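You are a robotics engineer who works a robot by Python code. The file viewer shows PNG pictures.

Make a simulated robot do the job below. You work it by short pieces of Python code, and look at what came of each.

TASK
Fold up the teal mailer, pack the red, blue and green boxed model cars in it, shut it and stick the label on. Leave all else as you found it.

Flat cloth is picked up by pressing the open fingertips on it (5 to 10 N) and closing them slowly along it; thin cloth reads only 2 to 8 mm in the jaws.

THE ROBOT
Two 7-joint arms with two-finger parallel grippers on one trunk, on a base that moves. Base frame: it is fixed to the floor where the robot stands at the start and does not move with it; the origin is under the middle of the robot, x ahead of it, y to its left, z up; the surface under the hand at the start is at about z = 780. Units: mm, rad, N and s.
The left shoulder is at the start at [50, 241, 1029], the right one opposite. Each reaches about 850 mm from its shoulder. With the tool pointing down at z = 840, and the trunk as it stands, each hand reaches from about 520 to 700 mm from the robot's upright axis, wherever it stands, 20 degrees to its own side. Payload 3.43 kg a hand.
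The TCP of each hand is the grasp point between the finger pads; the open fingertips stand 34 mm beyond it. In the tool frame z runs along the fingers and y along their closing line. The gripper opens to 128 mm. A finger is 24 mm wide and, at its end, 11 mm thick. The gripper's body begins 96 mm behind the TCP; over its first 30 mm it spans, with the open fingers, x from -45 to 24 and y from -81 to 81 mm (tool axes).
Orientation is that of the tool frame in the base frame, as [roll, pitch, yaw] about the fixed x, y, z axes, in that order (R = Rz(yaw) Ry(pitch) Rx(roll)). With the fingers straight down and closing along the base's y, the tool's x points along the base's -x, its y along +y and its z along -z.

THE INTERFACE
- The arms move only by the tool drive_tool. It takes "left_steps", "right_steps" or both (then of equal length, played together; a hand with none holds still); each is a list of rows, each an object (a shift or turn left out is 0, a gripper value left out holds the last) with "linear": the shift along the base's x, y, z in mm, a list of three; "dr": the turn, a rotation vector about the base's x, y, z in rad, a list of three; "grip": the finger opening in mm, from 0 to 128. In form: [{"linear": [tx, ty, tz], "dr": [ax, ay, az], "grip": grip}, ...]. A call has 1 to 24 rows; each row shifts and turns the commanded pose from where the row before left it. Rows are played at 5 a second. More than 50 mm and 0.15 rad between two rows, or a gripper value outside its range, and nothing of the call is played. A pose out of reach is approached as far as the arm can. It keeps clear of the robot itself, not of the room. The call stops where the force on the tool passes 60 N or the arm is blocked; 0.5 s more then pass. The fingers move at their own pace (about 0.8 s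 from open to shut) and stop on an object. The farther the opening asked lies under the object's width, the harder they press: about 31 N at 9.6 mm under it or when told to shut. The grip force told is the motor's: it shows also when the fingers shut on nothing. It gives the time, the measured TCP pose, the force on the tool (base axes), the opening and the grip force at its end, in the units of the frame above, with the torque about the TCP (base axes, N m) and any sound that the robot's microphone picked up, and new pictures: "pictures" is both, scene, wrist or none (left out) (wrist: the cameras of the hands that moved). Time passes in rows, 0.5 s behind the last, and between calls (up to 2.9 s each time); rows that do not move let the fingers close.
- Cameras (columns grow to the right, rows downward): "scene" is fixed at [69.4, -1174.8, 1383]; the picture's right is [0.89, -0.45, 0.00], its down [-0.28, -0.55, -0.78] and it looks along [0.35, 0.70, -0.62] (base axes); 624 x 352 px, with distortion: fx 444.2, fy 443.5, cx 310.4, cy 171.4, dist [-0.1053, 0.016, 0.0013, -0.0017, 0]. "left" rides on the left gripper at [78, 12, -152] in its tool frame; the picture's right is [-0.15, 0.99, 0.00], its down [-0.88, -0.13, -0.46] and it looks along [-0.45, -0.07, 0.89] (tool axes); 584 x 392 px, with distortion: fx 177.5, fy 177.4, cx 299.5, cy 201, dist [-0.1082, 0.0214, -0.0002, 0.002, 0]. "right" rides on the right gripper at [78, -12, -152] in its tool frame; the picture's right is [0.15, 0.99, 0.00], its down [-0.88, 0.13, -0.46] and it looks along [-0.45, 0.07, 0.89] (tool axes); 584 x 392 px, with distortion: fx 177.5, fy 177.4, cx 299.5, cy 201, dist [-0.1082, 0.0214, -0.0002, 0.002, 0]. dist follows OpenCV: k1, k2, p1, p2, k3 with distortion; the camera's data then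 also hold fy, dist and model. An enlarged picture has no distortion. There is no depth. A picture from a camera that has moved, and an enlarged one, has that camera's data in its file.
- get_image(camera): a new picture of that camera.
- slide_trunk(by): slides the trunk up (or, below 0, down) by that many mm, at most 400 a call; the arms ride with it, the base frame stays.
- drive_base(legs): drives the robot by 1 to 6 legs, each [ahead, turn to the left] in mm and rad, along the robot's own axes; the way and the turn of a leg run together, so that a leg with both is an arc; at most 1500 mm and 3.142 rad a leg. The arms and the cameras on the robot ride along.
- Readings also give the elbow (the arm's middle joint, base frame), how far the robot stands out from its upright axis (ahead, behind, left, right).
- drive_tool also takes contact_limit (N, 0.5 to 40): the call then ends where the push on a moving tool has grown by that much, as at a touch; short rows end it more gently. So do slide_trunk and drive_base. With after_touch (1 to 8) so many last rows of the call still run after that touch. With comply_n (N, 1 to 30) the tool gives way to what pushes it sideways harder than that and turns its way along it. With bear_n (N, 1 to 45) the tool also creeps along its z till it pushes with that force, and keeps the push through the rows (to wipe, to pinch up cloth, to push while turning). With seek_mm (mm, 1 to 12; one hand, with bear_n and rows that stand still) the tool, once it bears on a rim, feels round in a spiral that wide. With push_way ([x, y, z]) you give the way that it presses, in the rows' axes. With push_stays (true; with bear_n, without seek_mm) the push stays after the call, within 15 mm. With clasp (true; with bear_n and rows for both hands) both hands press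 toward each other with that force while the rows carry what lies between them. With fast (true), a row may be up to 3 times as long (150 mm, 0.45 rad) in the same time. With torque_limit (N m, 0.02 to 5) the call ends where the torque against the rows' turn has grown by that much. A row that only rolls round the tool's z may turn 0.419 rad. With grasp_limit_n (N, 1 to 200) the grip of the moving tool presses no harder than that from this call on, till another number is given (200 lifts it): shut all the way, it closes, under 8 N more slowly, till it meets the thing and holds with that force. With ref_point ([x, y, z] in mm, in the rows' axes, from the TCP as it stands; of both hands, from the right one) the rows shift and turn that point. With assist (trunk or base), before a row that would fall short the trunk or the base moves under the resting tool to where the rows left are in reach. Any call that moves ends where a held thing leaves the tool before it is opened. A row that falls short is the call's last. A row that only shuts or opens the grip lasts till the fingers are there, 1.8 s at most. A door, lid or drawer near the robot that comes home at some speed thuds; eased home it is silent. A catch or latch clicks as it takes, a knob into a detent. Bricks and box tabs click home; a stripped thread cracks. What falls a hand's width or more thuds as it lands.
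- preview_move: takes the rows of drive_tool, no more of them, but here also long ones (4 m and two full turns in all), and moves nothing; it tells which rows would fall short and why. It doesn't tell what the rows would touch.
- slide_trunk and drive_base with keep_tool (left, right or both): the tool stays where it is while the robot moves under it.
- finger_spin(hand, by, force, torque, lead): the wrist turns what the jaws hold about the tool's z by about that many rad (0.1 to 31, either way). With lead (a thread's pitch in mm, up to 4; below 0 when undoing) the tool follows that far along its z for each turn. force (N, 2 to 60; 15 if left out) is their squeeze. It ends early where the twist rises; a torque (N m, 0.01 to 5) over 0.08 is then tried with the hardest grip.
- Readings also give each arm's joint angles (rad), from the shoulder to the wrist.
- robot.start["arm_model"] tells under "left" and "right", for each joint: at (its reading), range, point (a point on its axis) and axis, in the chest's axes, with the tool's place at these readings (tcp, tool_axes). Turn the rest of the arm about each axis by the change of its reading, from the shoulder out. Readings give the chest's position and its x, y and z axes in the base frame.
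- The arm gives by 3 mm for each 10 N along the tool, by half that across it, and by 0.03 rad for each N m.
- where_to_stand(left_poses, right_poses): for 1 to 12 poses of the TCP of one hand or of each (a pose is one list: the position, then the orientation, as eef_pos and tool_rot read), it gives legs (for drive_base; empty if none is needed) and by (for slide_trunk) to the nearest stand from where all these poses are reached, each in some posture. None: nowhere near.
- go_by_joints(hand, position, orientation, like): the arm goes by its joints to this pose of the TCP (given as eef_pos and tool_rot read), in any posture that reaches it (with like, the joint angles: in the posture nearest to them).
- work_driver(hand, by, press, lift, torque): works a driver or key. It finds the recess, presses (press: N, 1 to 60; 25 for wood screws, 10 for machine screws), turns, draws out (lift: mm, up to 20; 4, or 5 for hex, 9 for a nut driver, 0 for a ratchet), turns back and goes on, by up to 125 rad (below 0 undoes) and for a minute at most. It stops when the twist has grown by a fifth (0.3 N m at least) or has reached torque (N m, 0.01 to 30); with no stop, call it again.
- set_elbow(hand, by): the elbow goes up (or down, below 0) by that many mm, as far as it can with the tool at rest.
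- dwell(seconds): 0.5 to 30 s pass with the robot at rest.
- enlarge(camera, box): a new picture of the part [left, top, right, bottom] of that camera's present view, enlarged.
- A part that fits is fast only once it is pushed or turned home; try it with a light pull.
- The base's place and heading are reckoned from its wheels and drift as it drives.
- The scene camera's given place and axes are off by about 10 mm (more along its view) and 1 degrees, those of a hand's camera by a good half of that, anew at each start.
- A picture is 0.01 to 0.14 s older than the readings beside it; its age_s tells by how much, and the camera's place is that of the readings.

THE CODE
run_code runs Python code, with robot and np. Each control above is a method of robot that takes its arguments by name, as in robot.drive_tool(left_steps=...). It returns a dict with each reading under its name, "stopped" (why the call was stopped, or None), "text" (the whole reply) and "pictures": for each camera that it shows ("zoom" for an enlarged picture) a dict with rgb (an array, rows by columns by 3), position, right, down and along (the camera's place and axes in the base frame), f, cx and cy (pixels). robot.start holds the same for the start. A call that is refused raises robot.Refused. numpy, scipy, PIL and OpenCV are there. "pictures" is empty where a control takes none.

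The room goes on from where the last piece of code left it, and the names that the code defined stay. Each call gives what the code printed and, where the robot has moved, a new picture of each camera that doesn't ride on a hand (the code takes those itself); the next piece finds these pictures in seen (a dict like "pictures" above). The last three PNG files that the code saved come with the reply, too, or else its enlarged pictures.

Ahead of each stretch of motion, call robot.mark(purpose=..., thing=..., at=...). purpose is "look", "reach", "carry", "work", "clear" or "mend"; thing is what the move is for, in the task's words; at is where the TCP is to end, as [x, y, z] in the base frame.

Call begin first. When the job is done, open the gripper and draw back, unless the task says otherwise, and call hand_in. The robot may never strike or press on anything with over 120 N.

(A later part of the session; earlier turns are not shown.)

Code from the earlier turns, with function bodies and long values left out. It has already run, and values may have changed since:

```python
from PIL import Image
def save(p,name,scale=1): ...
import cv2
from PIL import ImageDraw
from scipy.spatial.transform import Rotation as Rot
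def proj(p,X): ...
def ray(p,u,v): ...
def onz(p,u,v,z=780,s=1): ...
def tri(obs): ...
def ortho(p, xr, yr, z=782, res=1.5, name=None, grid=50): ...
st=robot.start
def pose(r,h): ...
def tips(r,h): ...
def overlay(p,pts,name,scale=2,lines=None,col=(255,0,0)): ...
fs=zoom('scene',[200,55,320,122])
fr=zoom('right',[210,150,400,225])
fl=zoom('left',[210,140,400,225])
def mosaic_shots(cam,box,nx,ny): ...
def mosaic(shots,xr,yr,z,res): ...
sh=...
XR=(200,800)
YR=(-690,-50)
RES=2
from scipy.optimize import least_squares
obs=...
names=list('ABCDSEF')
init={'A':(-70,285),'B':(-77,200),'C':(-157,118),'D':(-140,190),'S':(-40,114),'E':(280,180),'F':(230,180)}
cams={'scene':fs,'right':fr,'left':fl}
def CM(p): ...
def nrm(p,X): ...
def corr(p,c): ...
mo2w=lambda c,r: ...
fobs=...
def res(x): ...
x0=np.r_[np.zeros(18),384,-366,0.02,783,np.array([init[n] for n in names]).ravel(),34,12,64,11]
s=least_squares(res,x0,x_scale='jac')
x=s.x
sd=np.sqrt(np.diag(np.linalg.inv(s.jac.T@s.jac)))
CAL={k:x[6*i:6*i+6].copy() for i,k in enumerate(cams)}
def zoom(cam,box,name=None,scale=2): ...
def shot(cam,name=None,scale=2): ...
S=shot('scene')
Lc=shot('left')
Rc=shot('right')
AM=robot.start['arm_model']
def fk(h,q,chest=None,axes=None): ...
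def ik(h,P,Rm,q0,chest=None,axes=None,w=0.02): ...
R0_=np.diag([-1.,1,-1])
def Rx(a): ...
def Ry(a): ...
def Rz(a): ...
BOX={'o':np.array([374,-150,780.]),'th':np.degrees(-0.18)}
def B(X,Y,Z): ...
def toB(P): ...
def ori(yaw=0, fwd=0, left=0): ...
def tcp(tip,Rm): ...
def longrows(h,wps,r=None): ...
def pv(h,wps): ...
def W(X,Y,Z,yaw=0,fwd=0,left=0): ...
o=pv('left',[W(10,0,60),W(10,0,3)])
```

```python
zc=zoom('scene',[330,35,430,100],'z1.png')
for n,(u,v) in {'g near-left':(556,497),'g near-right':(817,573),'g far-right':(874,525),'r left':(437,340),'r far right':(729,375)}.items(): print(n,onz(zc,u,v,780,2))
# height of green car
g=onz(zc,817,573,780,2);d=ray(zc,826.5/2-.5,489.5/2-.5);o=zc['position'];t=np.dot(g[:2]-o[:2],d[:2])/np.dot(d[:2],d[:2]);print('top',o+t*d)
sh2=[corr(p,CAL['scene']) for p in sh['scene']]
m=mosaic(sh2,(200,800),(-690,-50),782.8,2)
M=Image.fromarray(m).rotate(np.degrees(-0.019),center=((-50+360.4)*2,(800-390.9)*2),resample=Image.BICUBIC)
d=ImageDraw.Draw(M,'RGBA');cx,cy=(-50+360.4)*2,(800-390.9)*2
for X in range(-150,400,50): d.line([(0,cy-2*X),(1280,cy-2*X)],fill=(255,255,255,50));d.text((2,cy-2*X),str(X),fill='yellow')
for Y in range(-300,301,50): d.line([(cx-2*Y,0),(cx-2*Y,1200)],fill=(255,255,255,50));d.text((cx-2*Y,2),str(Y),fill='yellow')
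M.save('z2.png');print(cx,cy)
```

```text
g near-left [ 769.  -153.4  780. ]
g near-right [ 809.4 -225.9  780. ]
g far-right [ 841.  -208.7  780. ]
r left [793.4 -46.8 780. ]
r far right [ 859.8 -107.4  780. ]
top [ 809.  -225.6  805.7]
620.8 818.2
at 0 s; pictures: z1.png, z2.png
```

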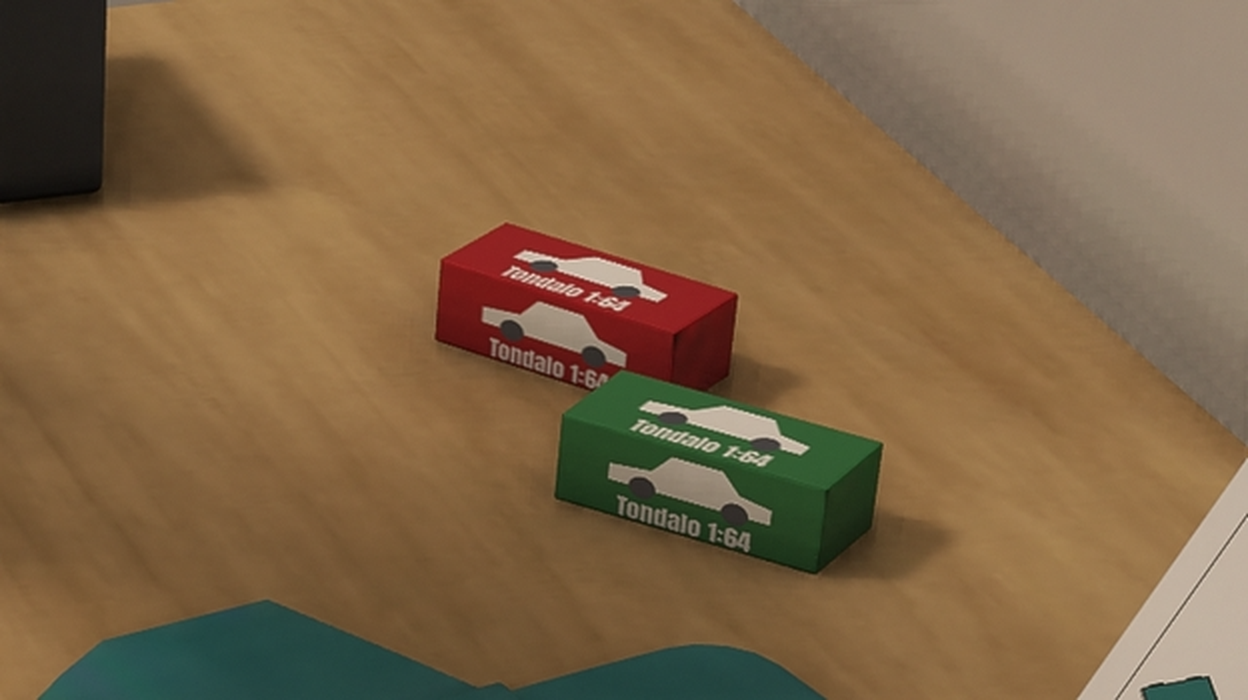

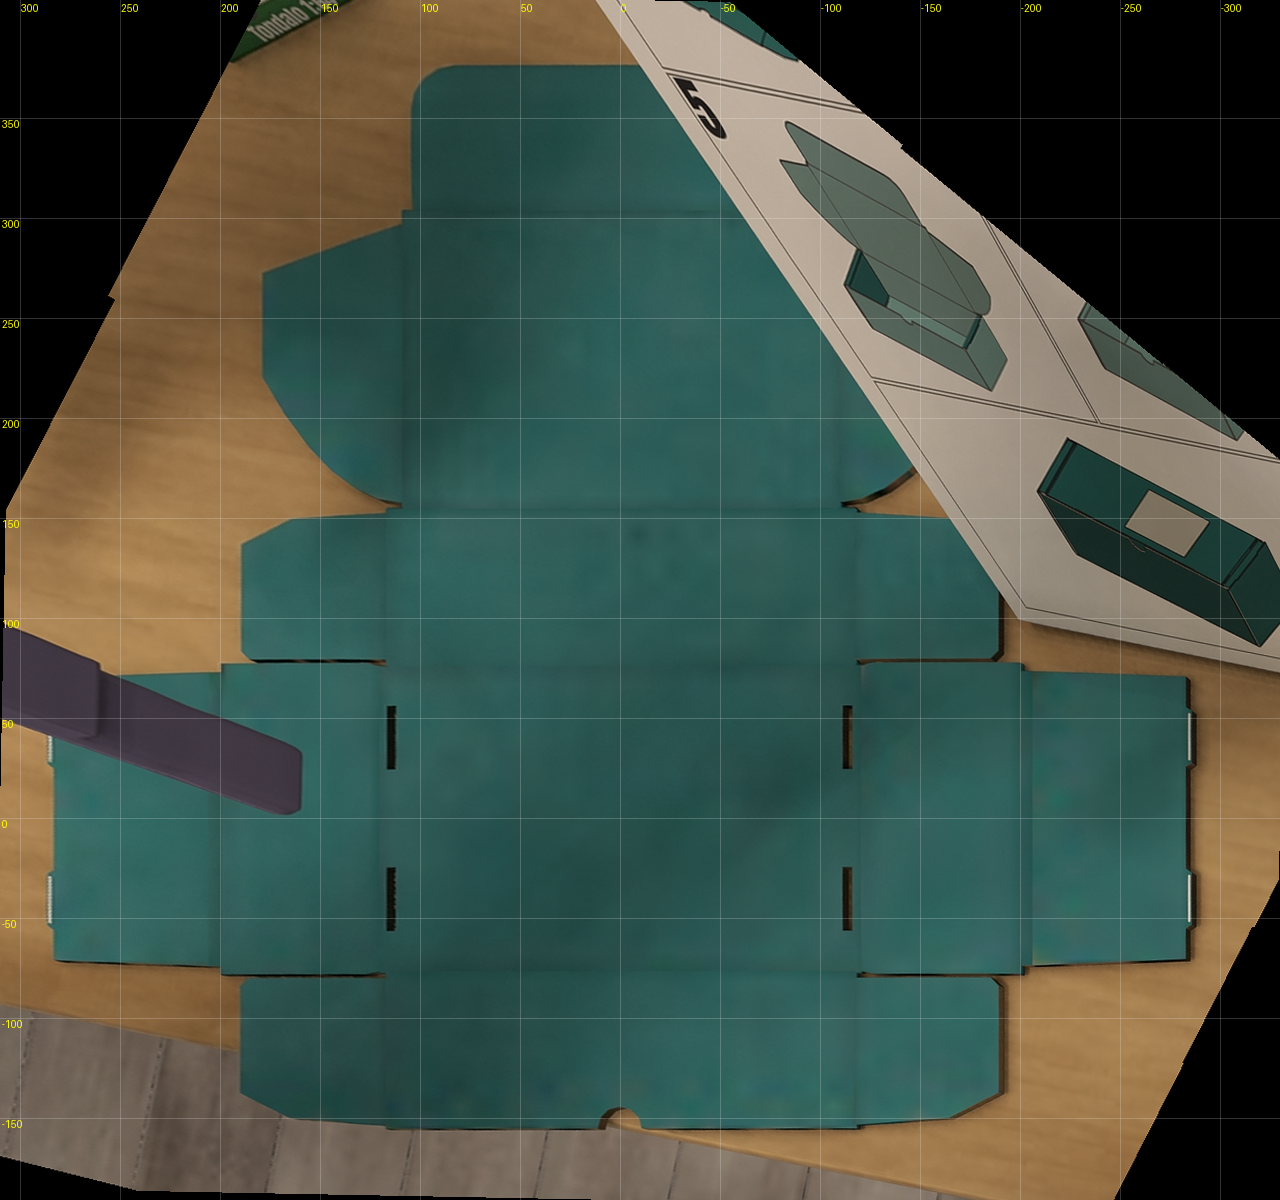

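```python
from scipy.spatial.transform import Slerp
CUR=dict(robot.start);CMD={h:pose(CUR,h) for h in('left','right')};GR={'left':128.,'right':128.}
def ang(a,b): return np.linalg.norm(Rot.from_matrix(a@b.T).as_rotvec())
def path(h,wps,step=40,rstep=0.13,n=None,start=None,rnd=0.0):
    # wps: (P,R[,grip]); returns evenly paced absolute poses along the polyline
    P0,Rm0=start[:2] if start is not None else CMD[h]
    g=start[2] if start is not None and len(start)>2 else GR[h]
    Ps=[np.array(P0,float)];Rs=[Rm0];Gs=[g]
    for w in wps: Ps.append(np.array(w[0],float));Rs.append(w[1]);Gs.append(w[2] if len(w)>2 and w[2] is not None else Gs[-1])
    c=[max(np.linalg.norm(Ps[i+1]-Ps[i])/step,ang(Rs[i+1],Rs[i])/rstep,abs(Gs[i+1]-Gs[i])/32,1e-3) for i in range(len(wps))]
    s=np.r_[0,np.cumsum(c)];N=n or max(1,int(np.ceil(s[-1]-1e-6)))
    t=np.minimum(np.arange(1,N+1)*s[-1]/N,s[-1]);sl=Slerp(s,Rot.from_matrix(np.array(Rs)))
    Pn=np.stack([np.interp(t,s,np.array(Ps)[:,k]) for k in range(3)],1)
    return [(Pn[i],sl(t[i]).as_matrix(),float(np.interp(t[i],s,Gs))) for i in range(N)]
def torows(h,ps,start=None):
    P,Rm=start or CMD[h];g0=GR[h];rows=[]
    for p,q,g in ps:
        r={'linear':[float(a) for a in p-P],'dr':[float(a) for a in Rot.from_matrix(q@Rm.T).as_rotvec()]}
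        if abs(g-g0)>1e-6: r['grip']=float(np.clip(g,0,128));g0=g
        rows.append(r);P,Rm=p,q
    return rows
def tipB(h):
    P,Rm=pose(CUR,h);return toB(P+34*Rm[:,2])
def upd(o,show=True):
    global CUR
    CUR={**CUR,**{k:v for k,v in o.items() if k!='pictures'}}
    if show:
        print('t',o.get('time'),'stopped:',o.get('stopped'))
        for h in('left','right'):
            print(' ',h,'tipB',tipB(h),'F',CUR[h+'_ft_force'],'M',CUR[h+'_moment'],'open',CUR[h+'_opening'],CUR[h+'_grasp_force'],'err',pose(CUR,h)[0]-CMD[h][0],round(ang(pose(CUR,h)[1],CMD[h][1]),3))
        known=('time','left_','right_','trunk travel','robot x','stands out','chest ')
        for l in o['text'].split('\n'):
            if l.strip() and (not l.startswith(known) or 'mean' in l): print('  >',l)
def sync(*hs):
    for h in hs or('left','right'): CMD[h]=pose(CUR,h)
def play(left=None,right=None,show=True,**kw):
    d={h:list(p) for h,p in(('left',left),('right',right)) if p};N=max(len(p) for p in d.values())
    for h in d: d[h]+= [d[h][-1]]*(N-len(d[h]))
    k=int(np.ceil(N/24));cuts=np.linspace(0,N,k+1).round().astype(int)
    for a,b in zip(cuts[:-1],cuts[1:]):
        o=robot.drive_tool(**{h+'_steps':torows(h,p[a:b]) for h,p in d.items()},**kw)
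        for h,p in d.items(): CMD[h]=p[b-1][:2];GR[h]=p[b-1][2]
        upd(o,show and(b==N or o['stopped'] is not None))
        if o['stopped'] or 'bear_n' in kw or 'comply_n' in kw: sync(*d)
        if o['stopped']: break
    return o
def prev(left=None,right=None):
    d={h:list(p) for h,p in(('left',left),('right',right)) if p};N=max(len(p) for p in d.values())
    for h in d: d[h]+= [d[h][-1]]*(N-len(d[h]))
    idx=range(N) if N<=24 else np.linspace(0,N-1,24).round().astype(int)
    o=robot.preview_move(**{h+'_steps':torows(h,[p[i] for i in idx]) for h,p in d.items()});print(N,'rows:',o['text']);return o['every row is in reach']
def hold(h,n=1,g=None): return [(CMD[h][0],CMD[h][1],GR[h] if g is None else g)]*n
def mark(p,t,P): robot.mark(purpose=p,thing=t,at=[round(float(a),1) for a in P])
BOX={'o':np.array([390.9,-360.4,780.]),'th':np.degrees(0.019)}
w=W(10,200,15)
pa=path('left',[W(15,225,90),w],step=35)
prev(left=pa)
mark('reach','teal mailer',W(10,200,3)[0])
o=play(left=pa)
o=play(left=path('left',[W(10,200,-3)],step=3),contact_limit=5)
print(o['text'])
```

```text
6 rows: every row is in reach
t 1.7 stopped: None
  left tipB [ 10.1 200.5  13. ] F [0.3, 0.1, 0.2] M [-0.03, -0.01, 0.02] open 127.9 0.1 err [ 0.1  0.4 -2. ] 0.003
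  right tipB [-81.7 -40.5 174.4] F [1.0, 0.2, 0.4] M [-0.02, -0.02, -0.01] open 128.0 0.0 err [-0.1  0.1  0.1] 0.0
  > left joints allow a turn about the tool's z of: [1.222, -3.316]
t 3.4 stopped: stopped in row 6 (left hand): the force on the tool changed by as much as was asked; the commanded pose now lies on the row's line, as far along as the tool got
  left tipB [ 11.3 200.9   2.8] F [0.2, 0.4, 1.3] M [-0.02, 0.0, 0.01] open 127.8 0.0 err [1.3 0.9 5.8] 0.002
  right tipB [-81.7 -40.4 174.3] F [-0.2, -0.2, 0.3] M [-0.01, 0.03, -0.01] open 128.0 0.1 err [-0.1  0.2  0. ] 0.0
  > left joints allow a turn about the tool's z of: [1.222, -3.84]
  > stopped in row 6 (left hand): the force on the tool changed by as much as was asked; the commanded pose now lies on the row's line, as far along as the tool got
time: 3.4
left_eef_pos: [398.4, -159.3, 816.8]
left_tool_rot: [3.141, 0.0, -3.121]
left_ft_force: [0.2, 0.4, 1.3]
left_moment: [-0.02, 0.0, 0.01]
left_opening: 127.8
left_grasp_force: 0.0
left_joint angles: [1.681, -0.284, -1.62, 1.162, -1.442, 1.541, -1.679]
left_elbow: [340.4, 135.0, 1061.5]
right_eef_pos: [309.9, -402.4, 988.3]
right_tool_rot: [3.14, 0.002, -3.141]
right_ft_force: [-0.2, -0.2, 0.3]
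right_moment: [-0.01, 0.03, -0.01]
right_opening: 128.0
right_grasp_force: 0.1
right_joint angles: [0.251, 2.147, 0.058, 1.998, 2.218, -1.62, 0.386]
right_elbow: [26.3, -498.9, 1196.5]
left joints allow a turn about the tool's z of: [1.222, -3.84]
trunk travel left (down, up): [-200.0, 201.0]
robot x, y, heading: [-0.6, 4.0, 0.003]
stands out: [444.0, 280.0, 304.0, 573.0]
chest position: [0.8, 1.4, 1029.0]
chest axes: [[1.0, 0.0, 0.0], [0.0, 1.0, -0.0001], [0.0, 0.0001, 1.0]]
stopped in row 6 (left hand): the force on the tool changed by as much as was asked; the commanded pose now lies on the row's line, as far along as the tool got
at 3 s; pictures: scene
```

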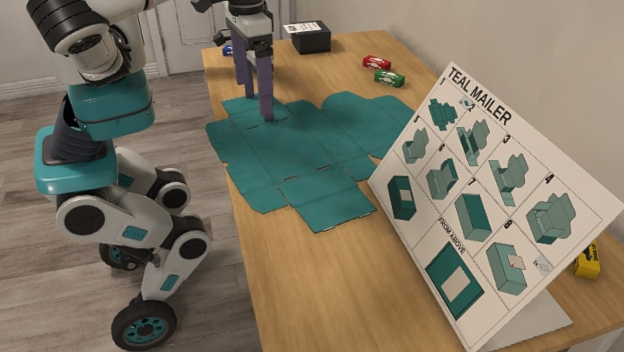

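```python
P,Rm=CMD['left']
pa=hold('left',2)+path('left',[(P+[-14,40,0],Rm),(P+[-18,220,0],Rm)],step=16)
prev(left=pa)
mark('carry','teal mailer',pa[-1][0])
o=play(left=pa,bear_n=10)
Rc=shot('right');S=zoom('scene',[190,40,400,200],'z1.png')
ortho(Rc,(150,850),(-500,300),z=782.8,name='z2.png');ortho(S,(150,850),(-500,300),z=782.8,name='z3.png')
```

```text
16 rows: every row is in reach
t 7.1 stopped: None
  left tipB [ -4.  417.8   1.1] F [0.7, -4.0, 10.2] M [-0.37, 0.07, 0.02] open 127.4 0.1 err [-1.4 -2.8 -1.7] 0.021
  right tipB [-82.  -40.6 174.3] F [0.5, -0.3, 0.2] M [-0.02, 0.0, 0.0] open 128.0 0.1 err [-0.4 -0.1  0. ] 0.002
  > left joints allow a turn about the tool's z of: [1.222, -5.236]
at 7 s; pictures: scene, z1.png, z2.png, z3.png
```

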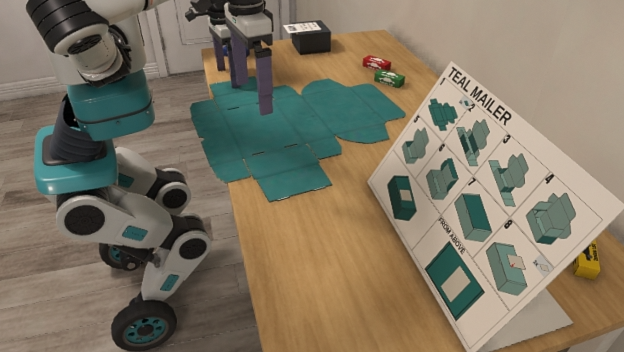

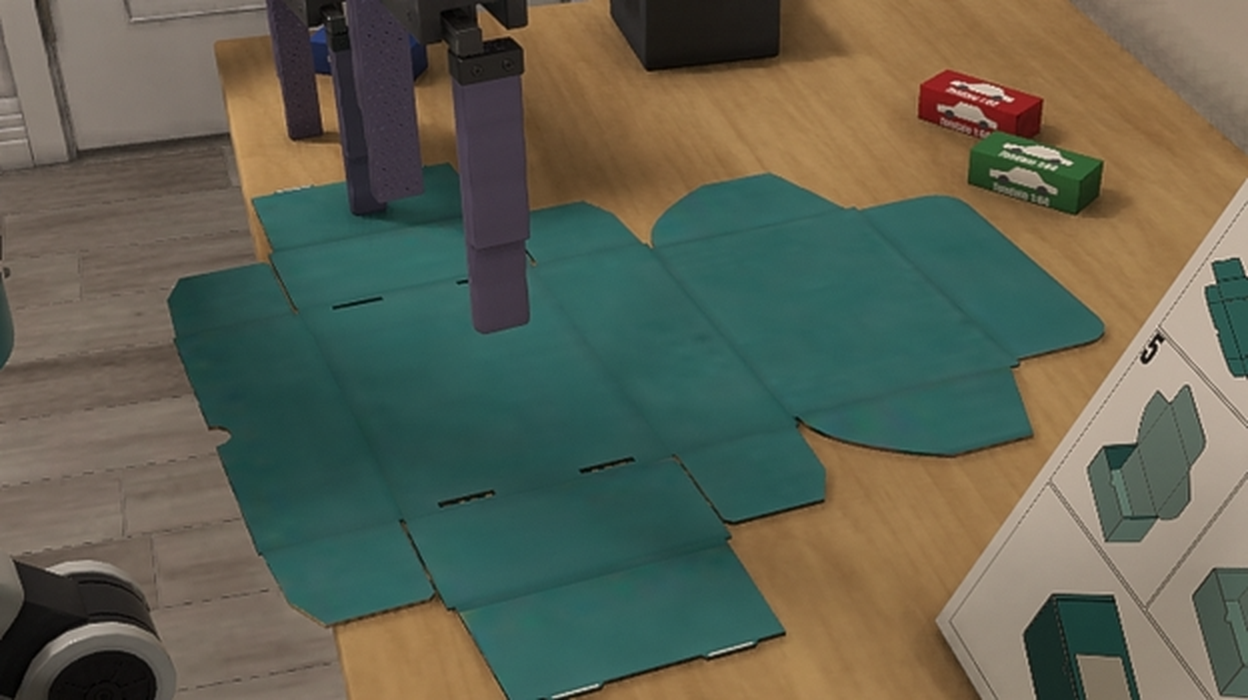

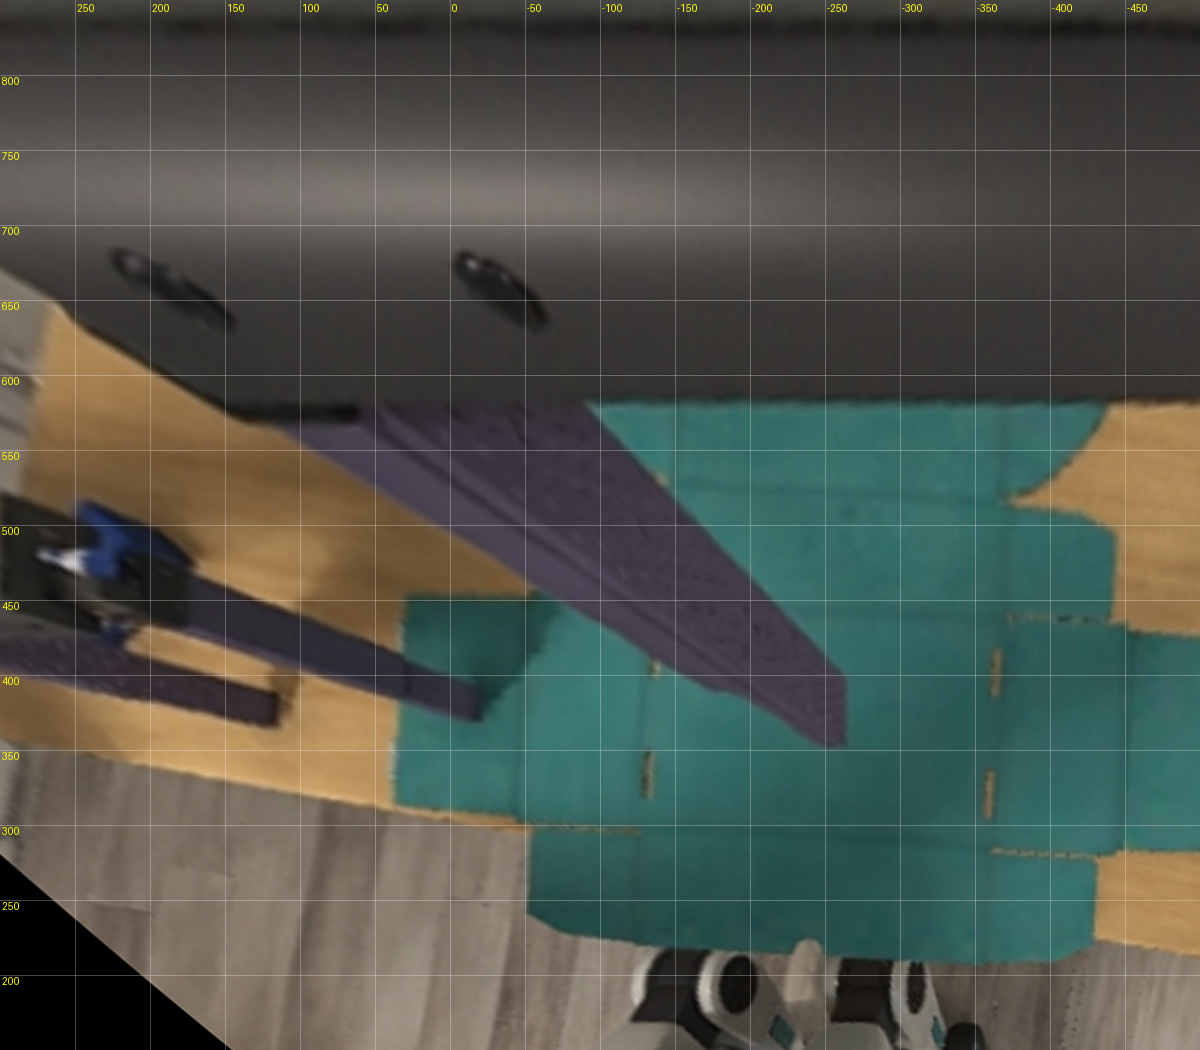

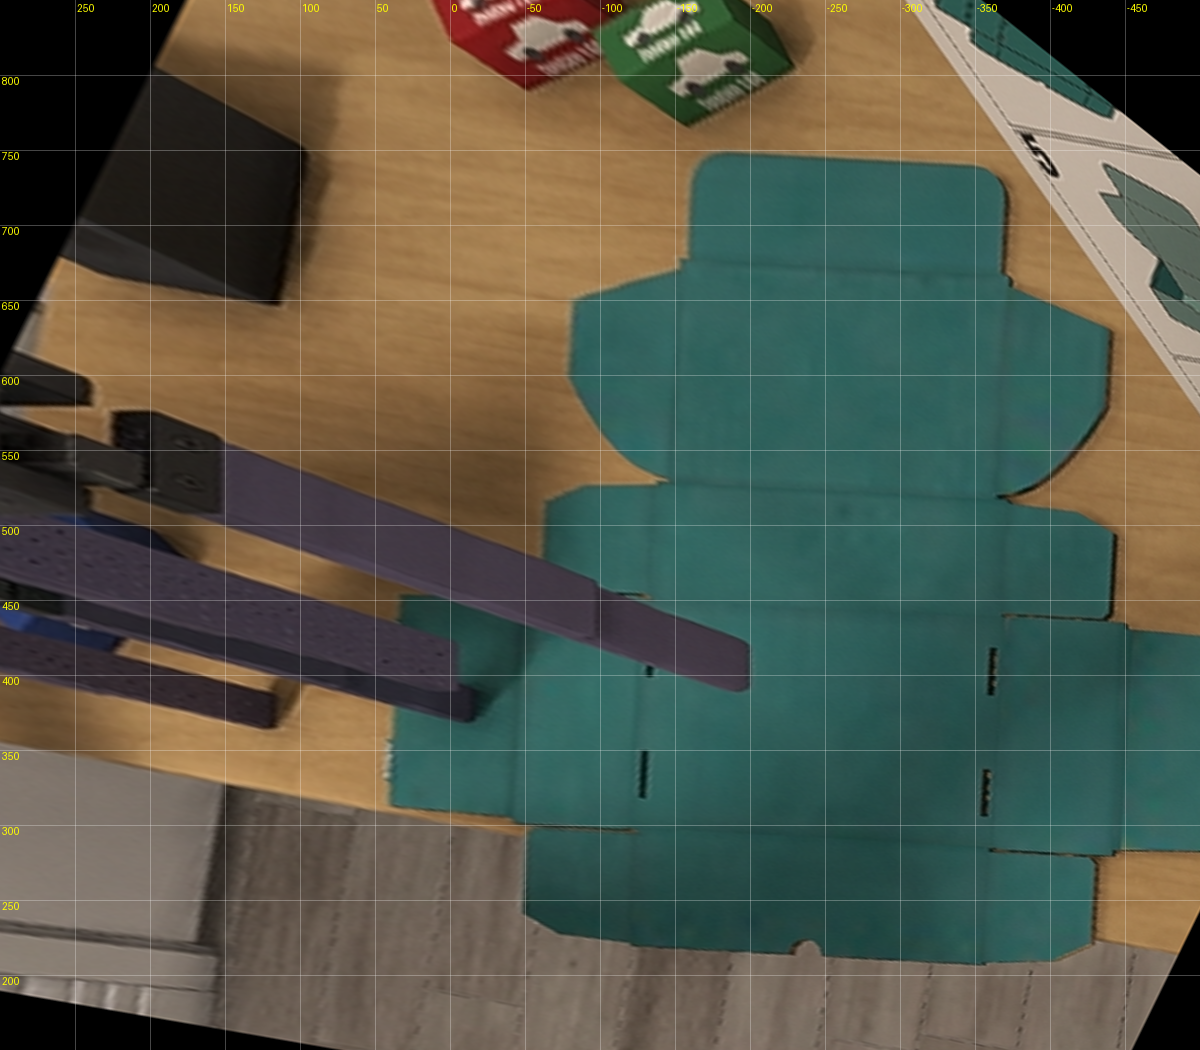

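```python
TH=2.8
def mir(poly,sx=1,sy=1): return [(x*sx,y*sy) for x,y in poly]
PAN={}  # name: (parent, hinge point, hinge axis, polygon)
PAN['base']=(None,None,None,[(-76,-119.8),(76,-119.8),(76,119.8),(-76,119.8)])
PAN['front']=('base',(-76,0),(0,1,0),[(-76,-117.9),(-154.8,-117.9),(-154.8,117.9),(-76,117.9)])
PAN['back']=('base',(76,0),(0,-1,0),[(76,-117.9),(154.8,-117.9),(154.8,117.9),(76,117.9)])
PAN['lid']=('back',(154.8,0),(0,-1,0),[(154.8,-109.3),(303.5,-109.3),(303.5,109.3),(154.8,109.3)])
PAN['tuck']=('lid',(302.5,0),(0,-1,0),[(303,-104),(356,-104),(370,-98),(376,-84),(376,84),(370,98),(356,104),(303,104)])
for s,n in((1,'L'),(-1,'R')):
    ear=[(79,116.5),(79,185),(83,189.5),(137.2,189.5),(149.5,164),(152,116.5)]
    PAN['fe'+n]=('front',(0,116.5*s),(s,0,0),mir(ear,-1,s));PAN['be'+n]=('back',(0,116.5*s),(s,0,0),mir(ear,1,s))
    PAN['o'+n]=('base',(0,119.8*s),(s,0,0),mir([(-77.4,119.8),(-77.4,199.9),(77.4,199.9),(77.4,119.8)],1,s))
    PAN['s'+n]=('o'+n,(0,199.5*s),(s,0,0),mir([(-73,199.5),(-73,205.5),(73,205.5),(73,199.5)],1,s))
    PAN['i'+n]=('s'+n,(0,205.5*s),(s,0,0),mir([(-73,205.5),(-70.4,283),(-55,283),(-53,286.3),(-28,286.3),(-26,283),(26,283),(28,286.3),(53,286.3),(55,283),(70.4,283),(73,205.5)],1,s))
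    PAN['d'+n]=('lid',(0,108.3*s),(s,0,0),mir([(157.5,109),(160,121),(170,140),(184,156),(202,168),(221.1,179.2),(272.5,179.2),(297,109)],1,s))
def ptf(n,A):
    par,hp,ax,_=PAN[n]
    if par is None: return np.eye(4)
    T=np.eye(4);Rm=Rot.from_rotvec(np.array(ax,float)*np.radians(A.get(n,0))).as_matrix();p=np.array([*hp,TH/2]);T[:3,:3]=Rm;T[:3,3]=p-Rm@p
    return ptf(par,A)@T
def pp(n,A,X,Y,z=TH):  # a point of a panel (flat coordinates) in box coordinates
    return (ptf(n,A)@np.array([X,Y,z,1.]))[:3]
def wire(A,z=TH,only=None):
    out=[]
    for n in (only or PAN):
        pl=PAN[n][3];pl=pl+pl[:1]
        pts=np.array([B(*pp(n,A,x,y,z)) for x,y in pl])
        out.append(np.vstack([np.linspace(pts[i],pts[i+1],6) for i in range(len(pts)-1)]))
    for sx in(1,-1):
        for sy in(1,-1): out.append(np.array([B(sx*x,sy*y,TH) for x,y in[(25,112),(56,112),(56,116.4),(25,116.4),(25,112)]]))
    return out
def teal(p):
    a=np.asarray(p['rgb']).astype('float32');return (a[...,1]+a[...,2]-2*a[...,0])/(a.sum(2)+30)
def fitflat(shots,names,A={},srch=6,it=4,verbose=True):
    global BOX
    for k in range(it):
        rows=[];rhs=[]
        for p in shots:
            tl=teal(p);H,Wd=tl.shape
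            for n in names:
                pl=np.array(PAN[n][3],float);c=pl.mean(0)
                for a,b in zip(pl,np.roll(pl,-1,0)):
                    Ln=np.linalg.norm(b-a)
                    if Ln<20: continue
                    t=(b-a)/Ln;nn=np.array([t[1],-t[0]]);nn*=np.sign(nn@(a-c))
                    for u in np.arange(5,Ln-4,5):
                        q=a+t*u;ss=np.arange(-srch,srch+.01,.25)
                        Xs=np.array([B(*(q+nn*srch*e),TH) for e in(-1,1)]);Xs=np.linspace(Xs[0],Xs[1],len(ss));uv=proj(p,Xs).astype('float32')
                        if uv.min()<1 or uv[:,0].max()>Wd-2 or uv[:,1].max()>H-2: continue
                        v=cv2.remap(tl,uv[None,:,0],uv[None,:,1],cv2.INTER_LINEAR)[0]
                        if v[:4].mean()>0.2 and v[-4:].mean()<-0.08:
                            i=np.argmax(v<0.12);rows.append([nn[0],nn[1],q[0]*nn[1]-q[1]*nn[0]]);rhs.append(ss[i]-.12)
        rows=np.array(rows);rhs=np.array(rhs)
        s=least_squares(lambda x:rows@(x*[1,1,.005])-rhs,np.zeros(3),loss='soft_l1',f_scale=.5);d=s.x*[1,1,.005]
        BOX={'o':B(d[0],d[1],0),'th':BOX['th']+np.degrees(d[2])}
        srch=max(3,srch*.6)
    if verbose: print(len(rhs),'pts, median residual',round(float(np.median(np.abs(s.fun))),2),BOX)
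BOX={'o':np.array([367,-246,780.]),'th':np.degrees(-0.047)}
SS=[zoom('scene',b) for b in([185,85,300,150],[185,140,300,205],[280,70,410,145],[250,130,365,205])]
FL=[n for n in PAN if n not in('base','back','lid')]
fitflat(SS,FL);b1=dict(BOX)
RS=[zoom('right',b) for b in([200,90,350,190],[320,110,470,230],[200,170,350,265])]
fitflat(RS,FL);b2=dict(BOX)
BOX=b1
overlay(S,None,'z1.png',lines=wire({}))
```

```text
365 pts, median residual 0.37 {'o': array([ 368.4, -246.1,  780. ]), 'th': np.float64(-3.1397064880719783)}
162 pts, median residual 0.15 {'o': array([ 368.5, -246.1,  780. ]), 'th': np.float64(-3.1752700678927126)}
at 7 s; pictures: z1.png
```

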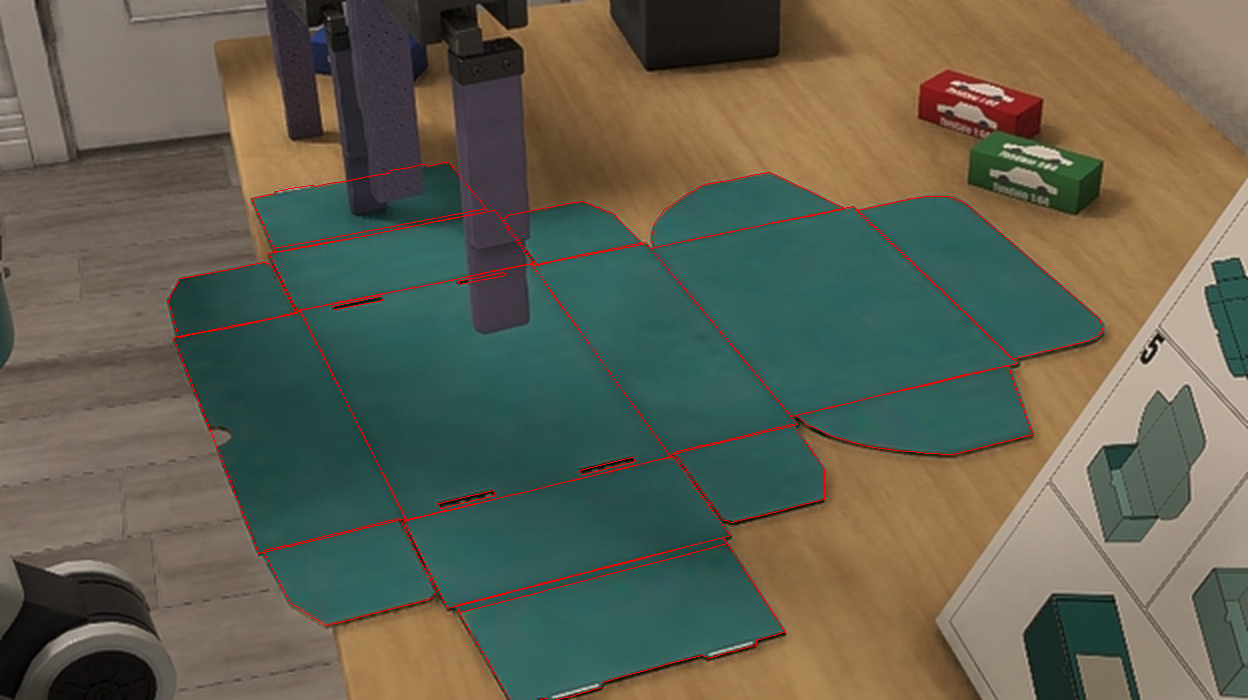

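```python
def boxpts(x,y,z): return np.array([[a,b,c] for a in x for b in y for c in z],float)
def handboxes(h,g):
    o=g/2;cy=12 if h=='left' else -12
    return [((-12,12),(o,o+11),(-12,34)),((-12,12),(-o-11,-o),(-12,34)),((-14,14),(o,o+19),(-96,-12)),((-14,14),(-o-19,-o),(-96,-12)),
            ((-45,24),(-81,81),(-126,-96)),((-48,35),(-75,75),(-165,-126)),((45,100),(cy-28,cy+28),(-185,-138)),((-48,48),(-48,48),(-285,-165))]
EDG=[(0,1),(2,3),(4,5),(6,7),(0,2),(1,3),(4,6),(5,7),(0,4),(1,5),(2,6),(3,7)]
def handwire(h,P,Rm,g):
    out=[]
    for b in handboxes(h,g):
        V=boxpts(*b)@Rm.T+P
        out+=[V[[i,j]] for i,j in EDG]
    return out
z=zoom('scene',[140,0,300,90],'z1.png')
overlay(z,None,'z2.png',lines=handwire('left',*pose(CUR,'left'),128)+handwire('right',*pose(CUR,'right'),128))
zoom('right',[400,80,584,300],'z3.png');
```

```text
at 7 s; pictures: z1.png, z2.png, z3.png
```

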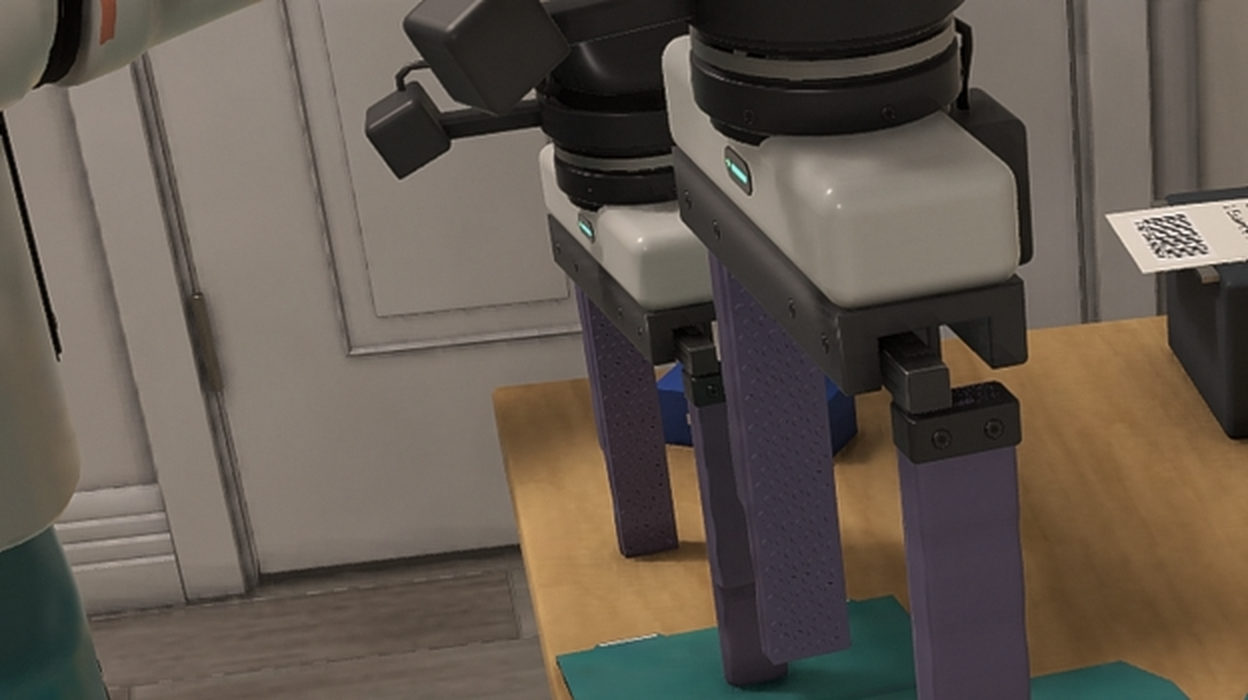

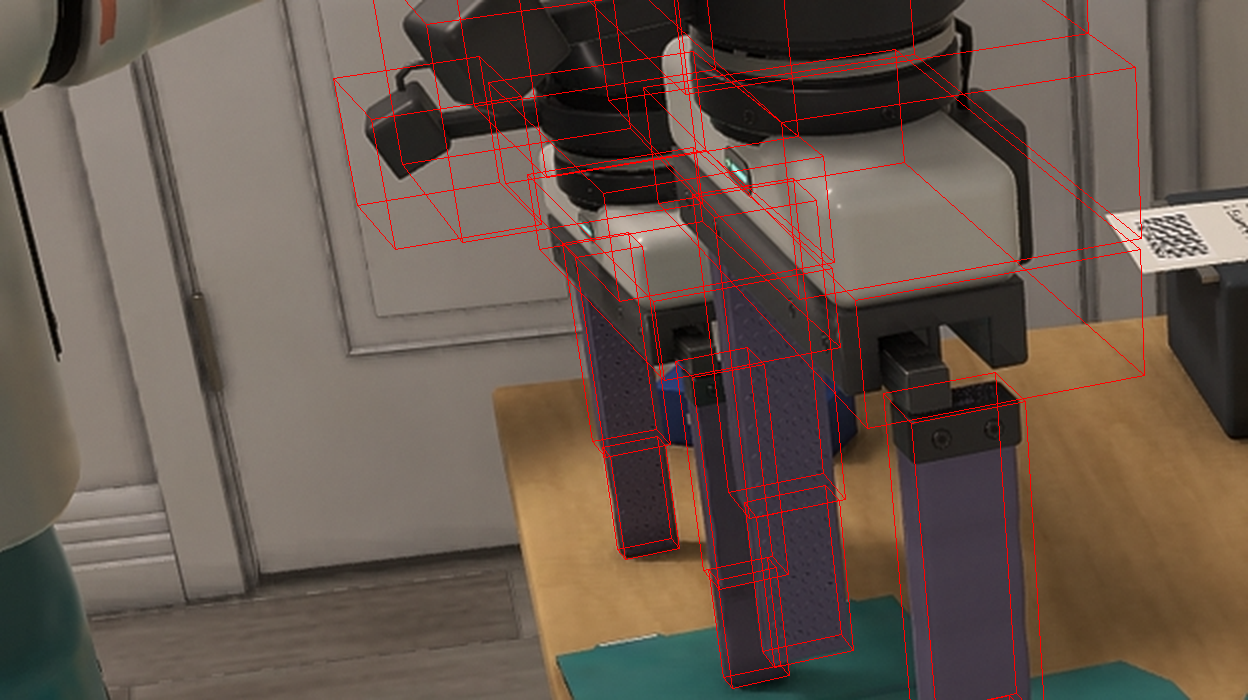

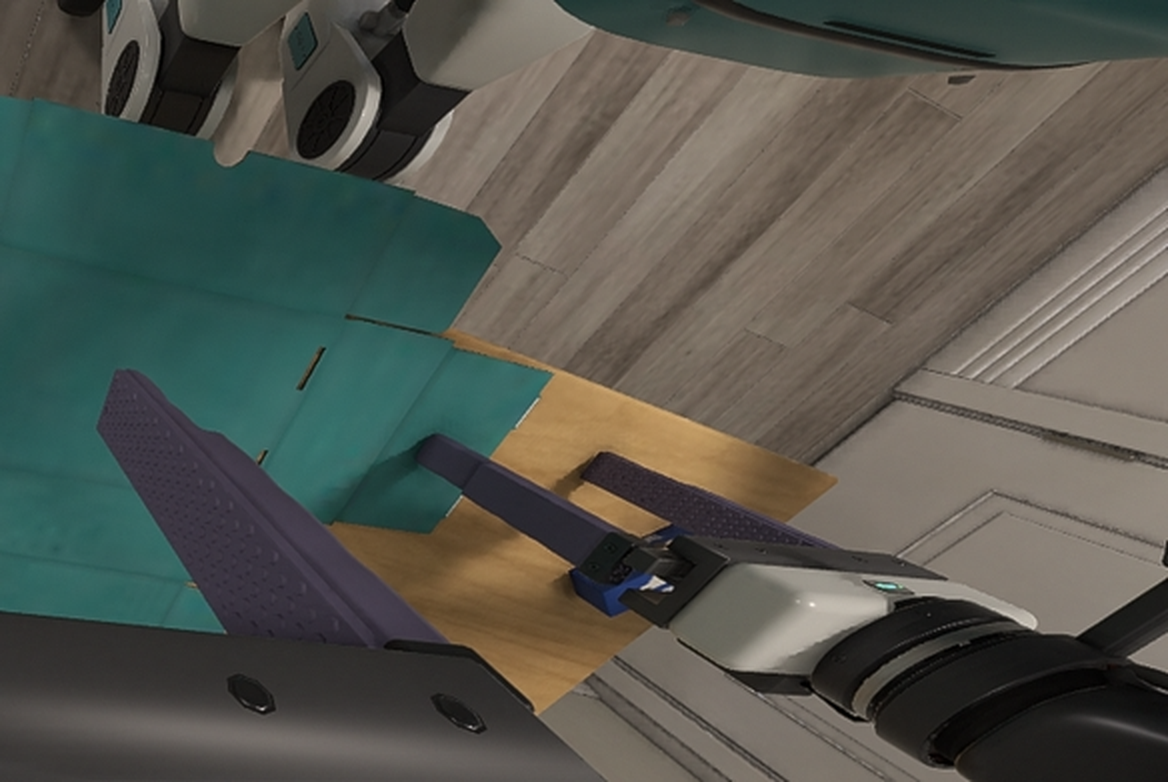

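```python
from scipy.spatial import cKDTree
def handboxes(h,g):
    o=g/2;cy=12 if h=='left' else -12
    return [((-12,12),(o,o+11),(-10,34)),((-12,12),(-o-11,-o),(-10,34)),((-13.5,13.5),(o,o+17),(-96,-10)),((-13.5,13.5),(-o-17,-o),(-96,-10)),
            ((-24,24),(-67,67),(-146,-96)),((-45,-24),(-40,40),(-155,-100)),((30,103),(cy-18,cy+18),(-188,-143)),((-40,40),(-40,40),(-275,-146))]
HN=['tip+','tip-','fin+','fin-','body','ebox','cam','wrist']
from functools import lru_cache
@lru_cache(400)
def hpts(h,g):
    out=[];ids=[]
    for k,b in enumerate(handboxes(h,g)):
        ax=[np.linspace(a,c,max(2,int((c-a)/(4 if k<4 else 8))+1)) for a,c in b];G=np.stack(np.meshgrid(*ax,indexing='ij'),-1).reshape(-1,3)
        m=np.zeros(len(G),bool)
        for i in range(3): m|=(G[:,i]==b[i][0])|(G[:,i]==b[i][1])
        G=G[m]
        if k==7: r=np.maximum(np.hypot(G[:,0],G[:,1])/40,1);G[:,:2]/=r[:,None]
        out.append(G);ids+=[k]*len(G)
    return np.vstack(out),np.array(ids)
def hw(h,w):
    G,ids=hpts(h,int(round(w[2])));return G@w[1].T+w[0],ids
def polydist(Q,pl):
    pl=np.array(pl,float);d=np.full(len(Q),1e9);ins=np.zeros(len(Q),bool)
    for a,b in zip(pl,np.roll(pl,-1,0)):
        e=b-a;t=np.clip((Q-a)@e/(e@e),0,1);d=np.minimum(d,np.linalg.norm(Q-a-t[:,None]*e,axis=1))
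        if a[1]!=b[1]: ins^=((a[1]>Q[:,1])!=(b[1]>Q[:,1]))&(Q[:,0]<a[0]+(Q[:,1]-a[1])*e[0]/e[1])
    return np.where(ins,0,d)
def clear(h,w,A,thr=12,skip=()):
    X,ids=hw(h,w);Xb=toB(X);out={}
    for n in PAN:
        if n in skip: continue
        Ti=np.linalg.inv(ptf(n,A));Q=Xb@Ti[:3,:3].T+Ti[:3,3];m=np.abs(Q[:,2]-TH/2)<thr+2
        if not m.any(): continue
        d=np.hypot(polydist(Q[m,:2],PAN[n][3]),np.maximum(np.abs(Q[m,2]-TH/2)-TH/2,0));i=d.argmin()
        if d[i]<thr: out[n]=(HN[ids[m][i]],round(float(d[i]),1))
    on=(X[:,0]>302+0.18*X[:,1])
    if on.any() and X[on,2].min()-780<thr: out['table']=(HN[ids[on][X[on,2].argmin()]],round(float(X[on,2].min()-780),1))
    return out
def hh(wl,wr):
    a,i=hw('left',wl);b,j=hw('right',wr);d,k=cKDTree(b).query(a);m=d.argmin();return round(float(d[m])),HN[i[m]],HN[j[k[m]]]
def Wf(X,Y,Z,loc,g,yaw=0,fwd=0,left=0):
    # pose that puts the tool point loc at the box point
    Rm=ori(yaw,fwd,left);return B(X,Y,Z)-Rm@np.array(loc,float),Rm,g
def stand(x,y,hd,z=1029): return np.array([x,y,z]),Rz(np.degrees(hd)).T
def track(h,wps,stn,q0=None,show=True):
    q=np.array(CUR[h+'_joint angles']) if q0 is None else q0
    for w in wps:
        q,e1,e2=ik(h,w[0],w[1],q,*stn);pts=(fk(h,q,*stn)[2]-stn[0])@stn[1].T
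        if show: print('  q',np.round(q,2).tolist(),'err',round(e1,1),round(e2,2),'elbow',pts[3].round(),'wrist',pts[5].round())
    return q
def flap_pose(th,phi,s=40,Xf=246,g=3,psi=0,side=1):
    n='dL' if side>0 else 'dR';T=ptf(n,{'back':th,n:phi});Rb=Rz(BOX['th'])@T[:3,:3]
    Rm=Rb@Rz(side*psi)@np.array([[-1,0,0],[0,0,-side],[0,-side,0]],float).T
    tip=B(*(T@[Xf,side*(108.3+s),TH/2,1])[:3]);return tip-34*Rm[:,2],Rm,g
print(np.linalg.det(flap_pose(0,90)[1]),flap_pose(0,90)[1].round(2))
for hd in(-0.38,):
    stn=stand(0,2,hd)
    print('front wall');track('left',[Wf(-157,95,-8,(0,55,34),110,yaw=90,fwd=12),Wf(-80,95,55,(0,55,34),110,yaw=90,fwd=12,left=20),Wf(-35,95,50,(0,30,34),60,yaw=90,fwd=12,left=20)],stn)
    print('flap');track('left',[Wf(246,182,0.5,(0,55,34),110,left=-3),flap_pose(0,60),flap_pose(30,50),flap_pose(60,35),flap_pose(90,20),flap_pose(120,15)],stn)
    print('holder');track('right',[W(15,-35,3),W(15,-35,3,fwd=30)],stn)
```

```text
1.0 [[-1.   0.1 -0. ]
 [ 0.1  1.  -0. ]
 [ 0.  -0.  -1. ]]
front wall
  q [1.76, 0.01, -1.64, 2.02, -1.58, 1.57, 0.75] err 0.0 0.0 elbow [355. 225.  57.] wrist [253. -55.  19.]
  q [1.83, -0.13, -1.62, 1.48, -1.39, 1.91, 0.3] err 0.0 0.0 elbow [345. 181.  77.] wrist [ 356. -119.   65.]
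  q [1.81, -0.11, -1.65, 1.46, -1.43, 1.89, 0.25] err 0.0 0.0 elbow [348. 188.  72.] wrist [ 375. -111.   55.]
flap
  q [1.63, 0.14, -1.62, 0.72, -1.47, 1.55, -2.24] err 0.1 0.0 elbow [359. 265.  18.] wrist [622. 119.  24.]
  q [1.53, 0.55, -1.42, 1.15, -1.33, 1.26, -2.25] err 0.0 0.0 elbow [325. 385.  -9.] wrist [583. 234.  21.]
  q [1.49, 0.89, -1.33, 1.9, -1.84, 0.95, -1.94] err 0.0 0.0 elbow [260. 469. -13.] wrist [435. 231.  43.]
  q [1.2, 1.15, -1.21, 2.34, -2.49, 0.61, -1.83] err 0.0 0.0 elbow [187. 516. -45.] wrist [325. 252. -11.]
  q [0.41, 1.2, -0.66, 2.45, -2.84, 0.2, -2.27] err 0.1 0.0 elbow [ 114.  525. -108.] wrist [278. 275. -77.]
  q [0.0, 1.16, -0.51, 2.49, -2.84, -0.06, -2.98] err 6.3 0.06 elbow [  68.  522. -132.] wrist [ 240.  275. -129.]
holder
  q [-1.13, 2.55, 1.1, 1.83, 1.87, -1.21, 0.78] err 14.4 0.08 elbow [ 295. -400.  105.] wrist [ 443. -150.   27.]
  q [-1.13, 2.39, 1.05, 2.28, 1.14, -1.02, 1.34] err 0.0 0.0 elbow [ 270. -440.   92.] wrist [ 332. -165.  -12.]
at 7 s; pictures: none, as the robot has not moved
```

```python
BOXS=dict(BOX)
mark('reach','teal mailer',[374,-89,905])
o=robot.slide_trunk(by=90,keep_tool='right');upd(o);sync()
o=robot.drive_base(legs=[[0,-0.38]],keep_tool='right');upd(o);sync()
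print(o['text'])
```

```text
t 9.1 stopped: None
  left tipB [ -5.9 305.9  85.9] F [-0.3, 0.0, -0.5] M [0.0, 0.01, 0.0] open 128.1 0.1 err [ 0.2  1.8 84.8] 0.021
  right tipB [ -50.1 -159.3  174. ] F [0.4, 0.6, -0.2] M [0.0, 0.0, -0.04] open 128.0 0.1 err [-0.4  0.2 -0.3] 0.0
t 13.1 stopped: None
  left tipB [ -0.9 160.6  87. ] F [-0.3, 0.4, 0.0] M [-0.02, 0.03, 0.01] open 128.1 0.0 err [  -2.9 -145.6    1.1] 0.383
  right tipB [ -51.4 -159.8  175.4] F [0.1, 0.2, 0.6] M [0.02, 0.01, 0.02] open 128.0 0.0 err [-1.1 -0.4  1.4] 0.01
time: 13.1
left_eef_pos: [376.3, -85.9, 901.0]
left_tool_rot: [3.135, -0.002, 2.777]
left_ft_force: [-0.3, 0.4, 0.0]
left_moment: [-0.02, 0.03, 0.01]
left_opening: 128.1
left_grasp_force: 0.0
left_joint angles: [1.688, 0.445, -1.639, 1.944, -1.478, 1.522, -1.63]
left_elbow: [444.2, 202.6, 1151.8]
right_eef_pos: [308.5, -402.8, 989.4]
right_tool_rot: [-3.141, -0.004, 3.135]
right_ft_force: [0.1, 0.2, 0.6]
right_moment: [0.02, 0.01, 0.02]
right_opening: 128.0
right_grasp_force: 0.0
right_joint angles: [-0.592, 2.484, 0.583, 1.834, 2.244, -1.216, 0.291]
right_elbow: [30.0, -471.6, 1319.9]
trunk travel left (down, up): [-290.0, 111.0]
robot x, y, heading: [1.1, -2.1, -0.378]
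stands out: [486.0, 280.0, 412.0, 496.0]
chest position: [0.2, -0.5, 1118.4]
chest axes: [[0.9271, -0.3747, 0.0], [0.3747, 0.9271, 0.0001], [-0.0001, -0.0001, 1.0]]
at 13 s; pictures: scene
```

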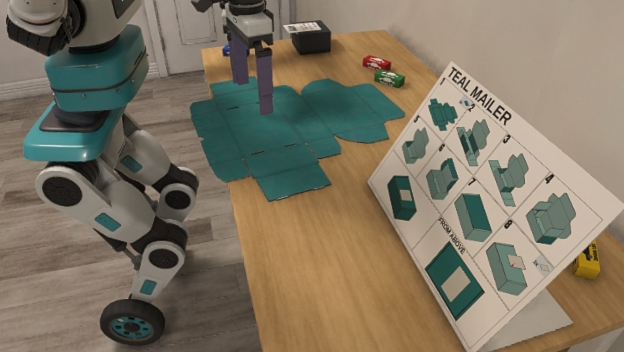

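```python
RS=[zoom('right',b) for b in([200,90,350,190],[320,110,470,230],[200,170,350,265])]
fitflat(RS,FL,srch=10,it=5);b2=dict(BOX)
LS=[zoom('left',b) for b in([60,20,260,160],[230,20,430,160],[60,130,260,270],[230,130,430,270])]
fitflat(LS,FL);b3=dict(BOX)
SS=[zoom('scene',b) for b in([185,85,300,150],[185,140,300,205],[280,70,410,145],[250,130,365,205])]
fitflat(SS,FL,srch=10,it=5);b1=dict(BOX)
BOX=b3
overlay(shot('left'),None,'z1.png',lines=wire({}))
```

```text
175 pts, median residual 0.37 {'o': array([ 367.9, -245.5,  780. ]), 'th': np.float64(-3.5061807564017538)}
116 pts, median residual 0.38 {'o': array([ 366. , -244.6,  780. ]), 'th': np.float64(-3.3607979099221708)}
367 pts, median residual 0.37 {'o': array([ 368.2, -244.1,  780. ]), 'th': np.float64(-3.2354988982303188)}
at 13 s; pictures: z1.png
```

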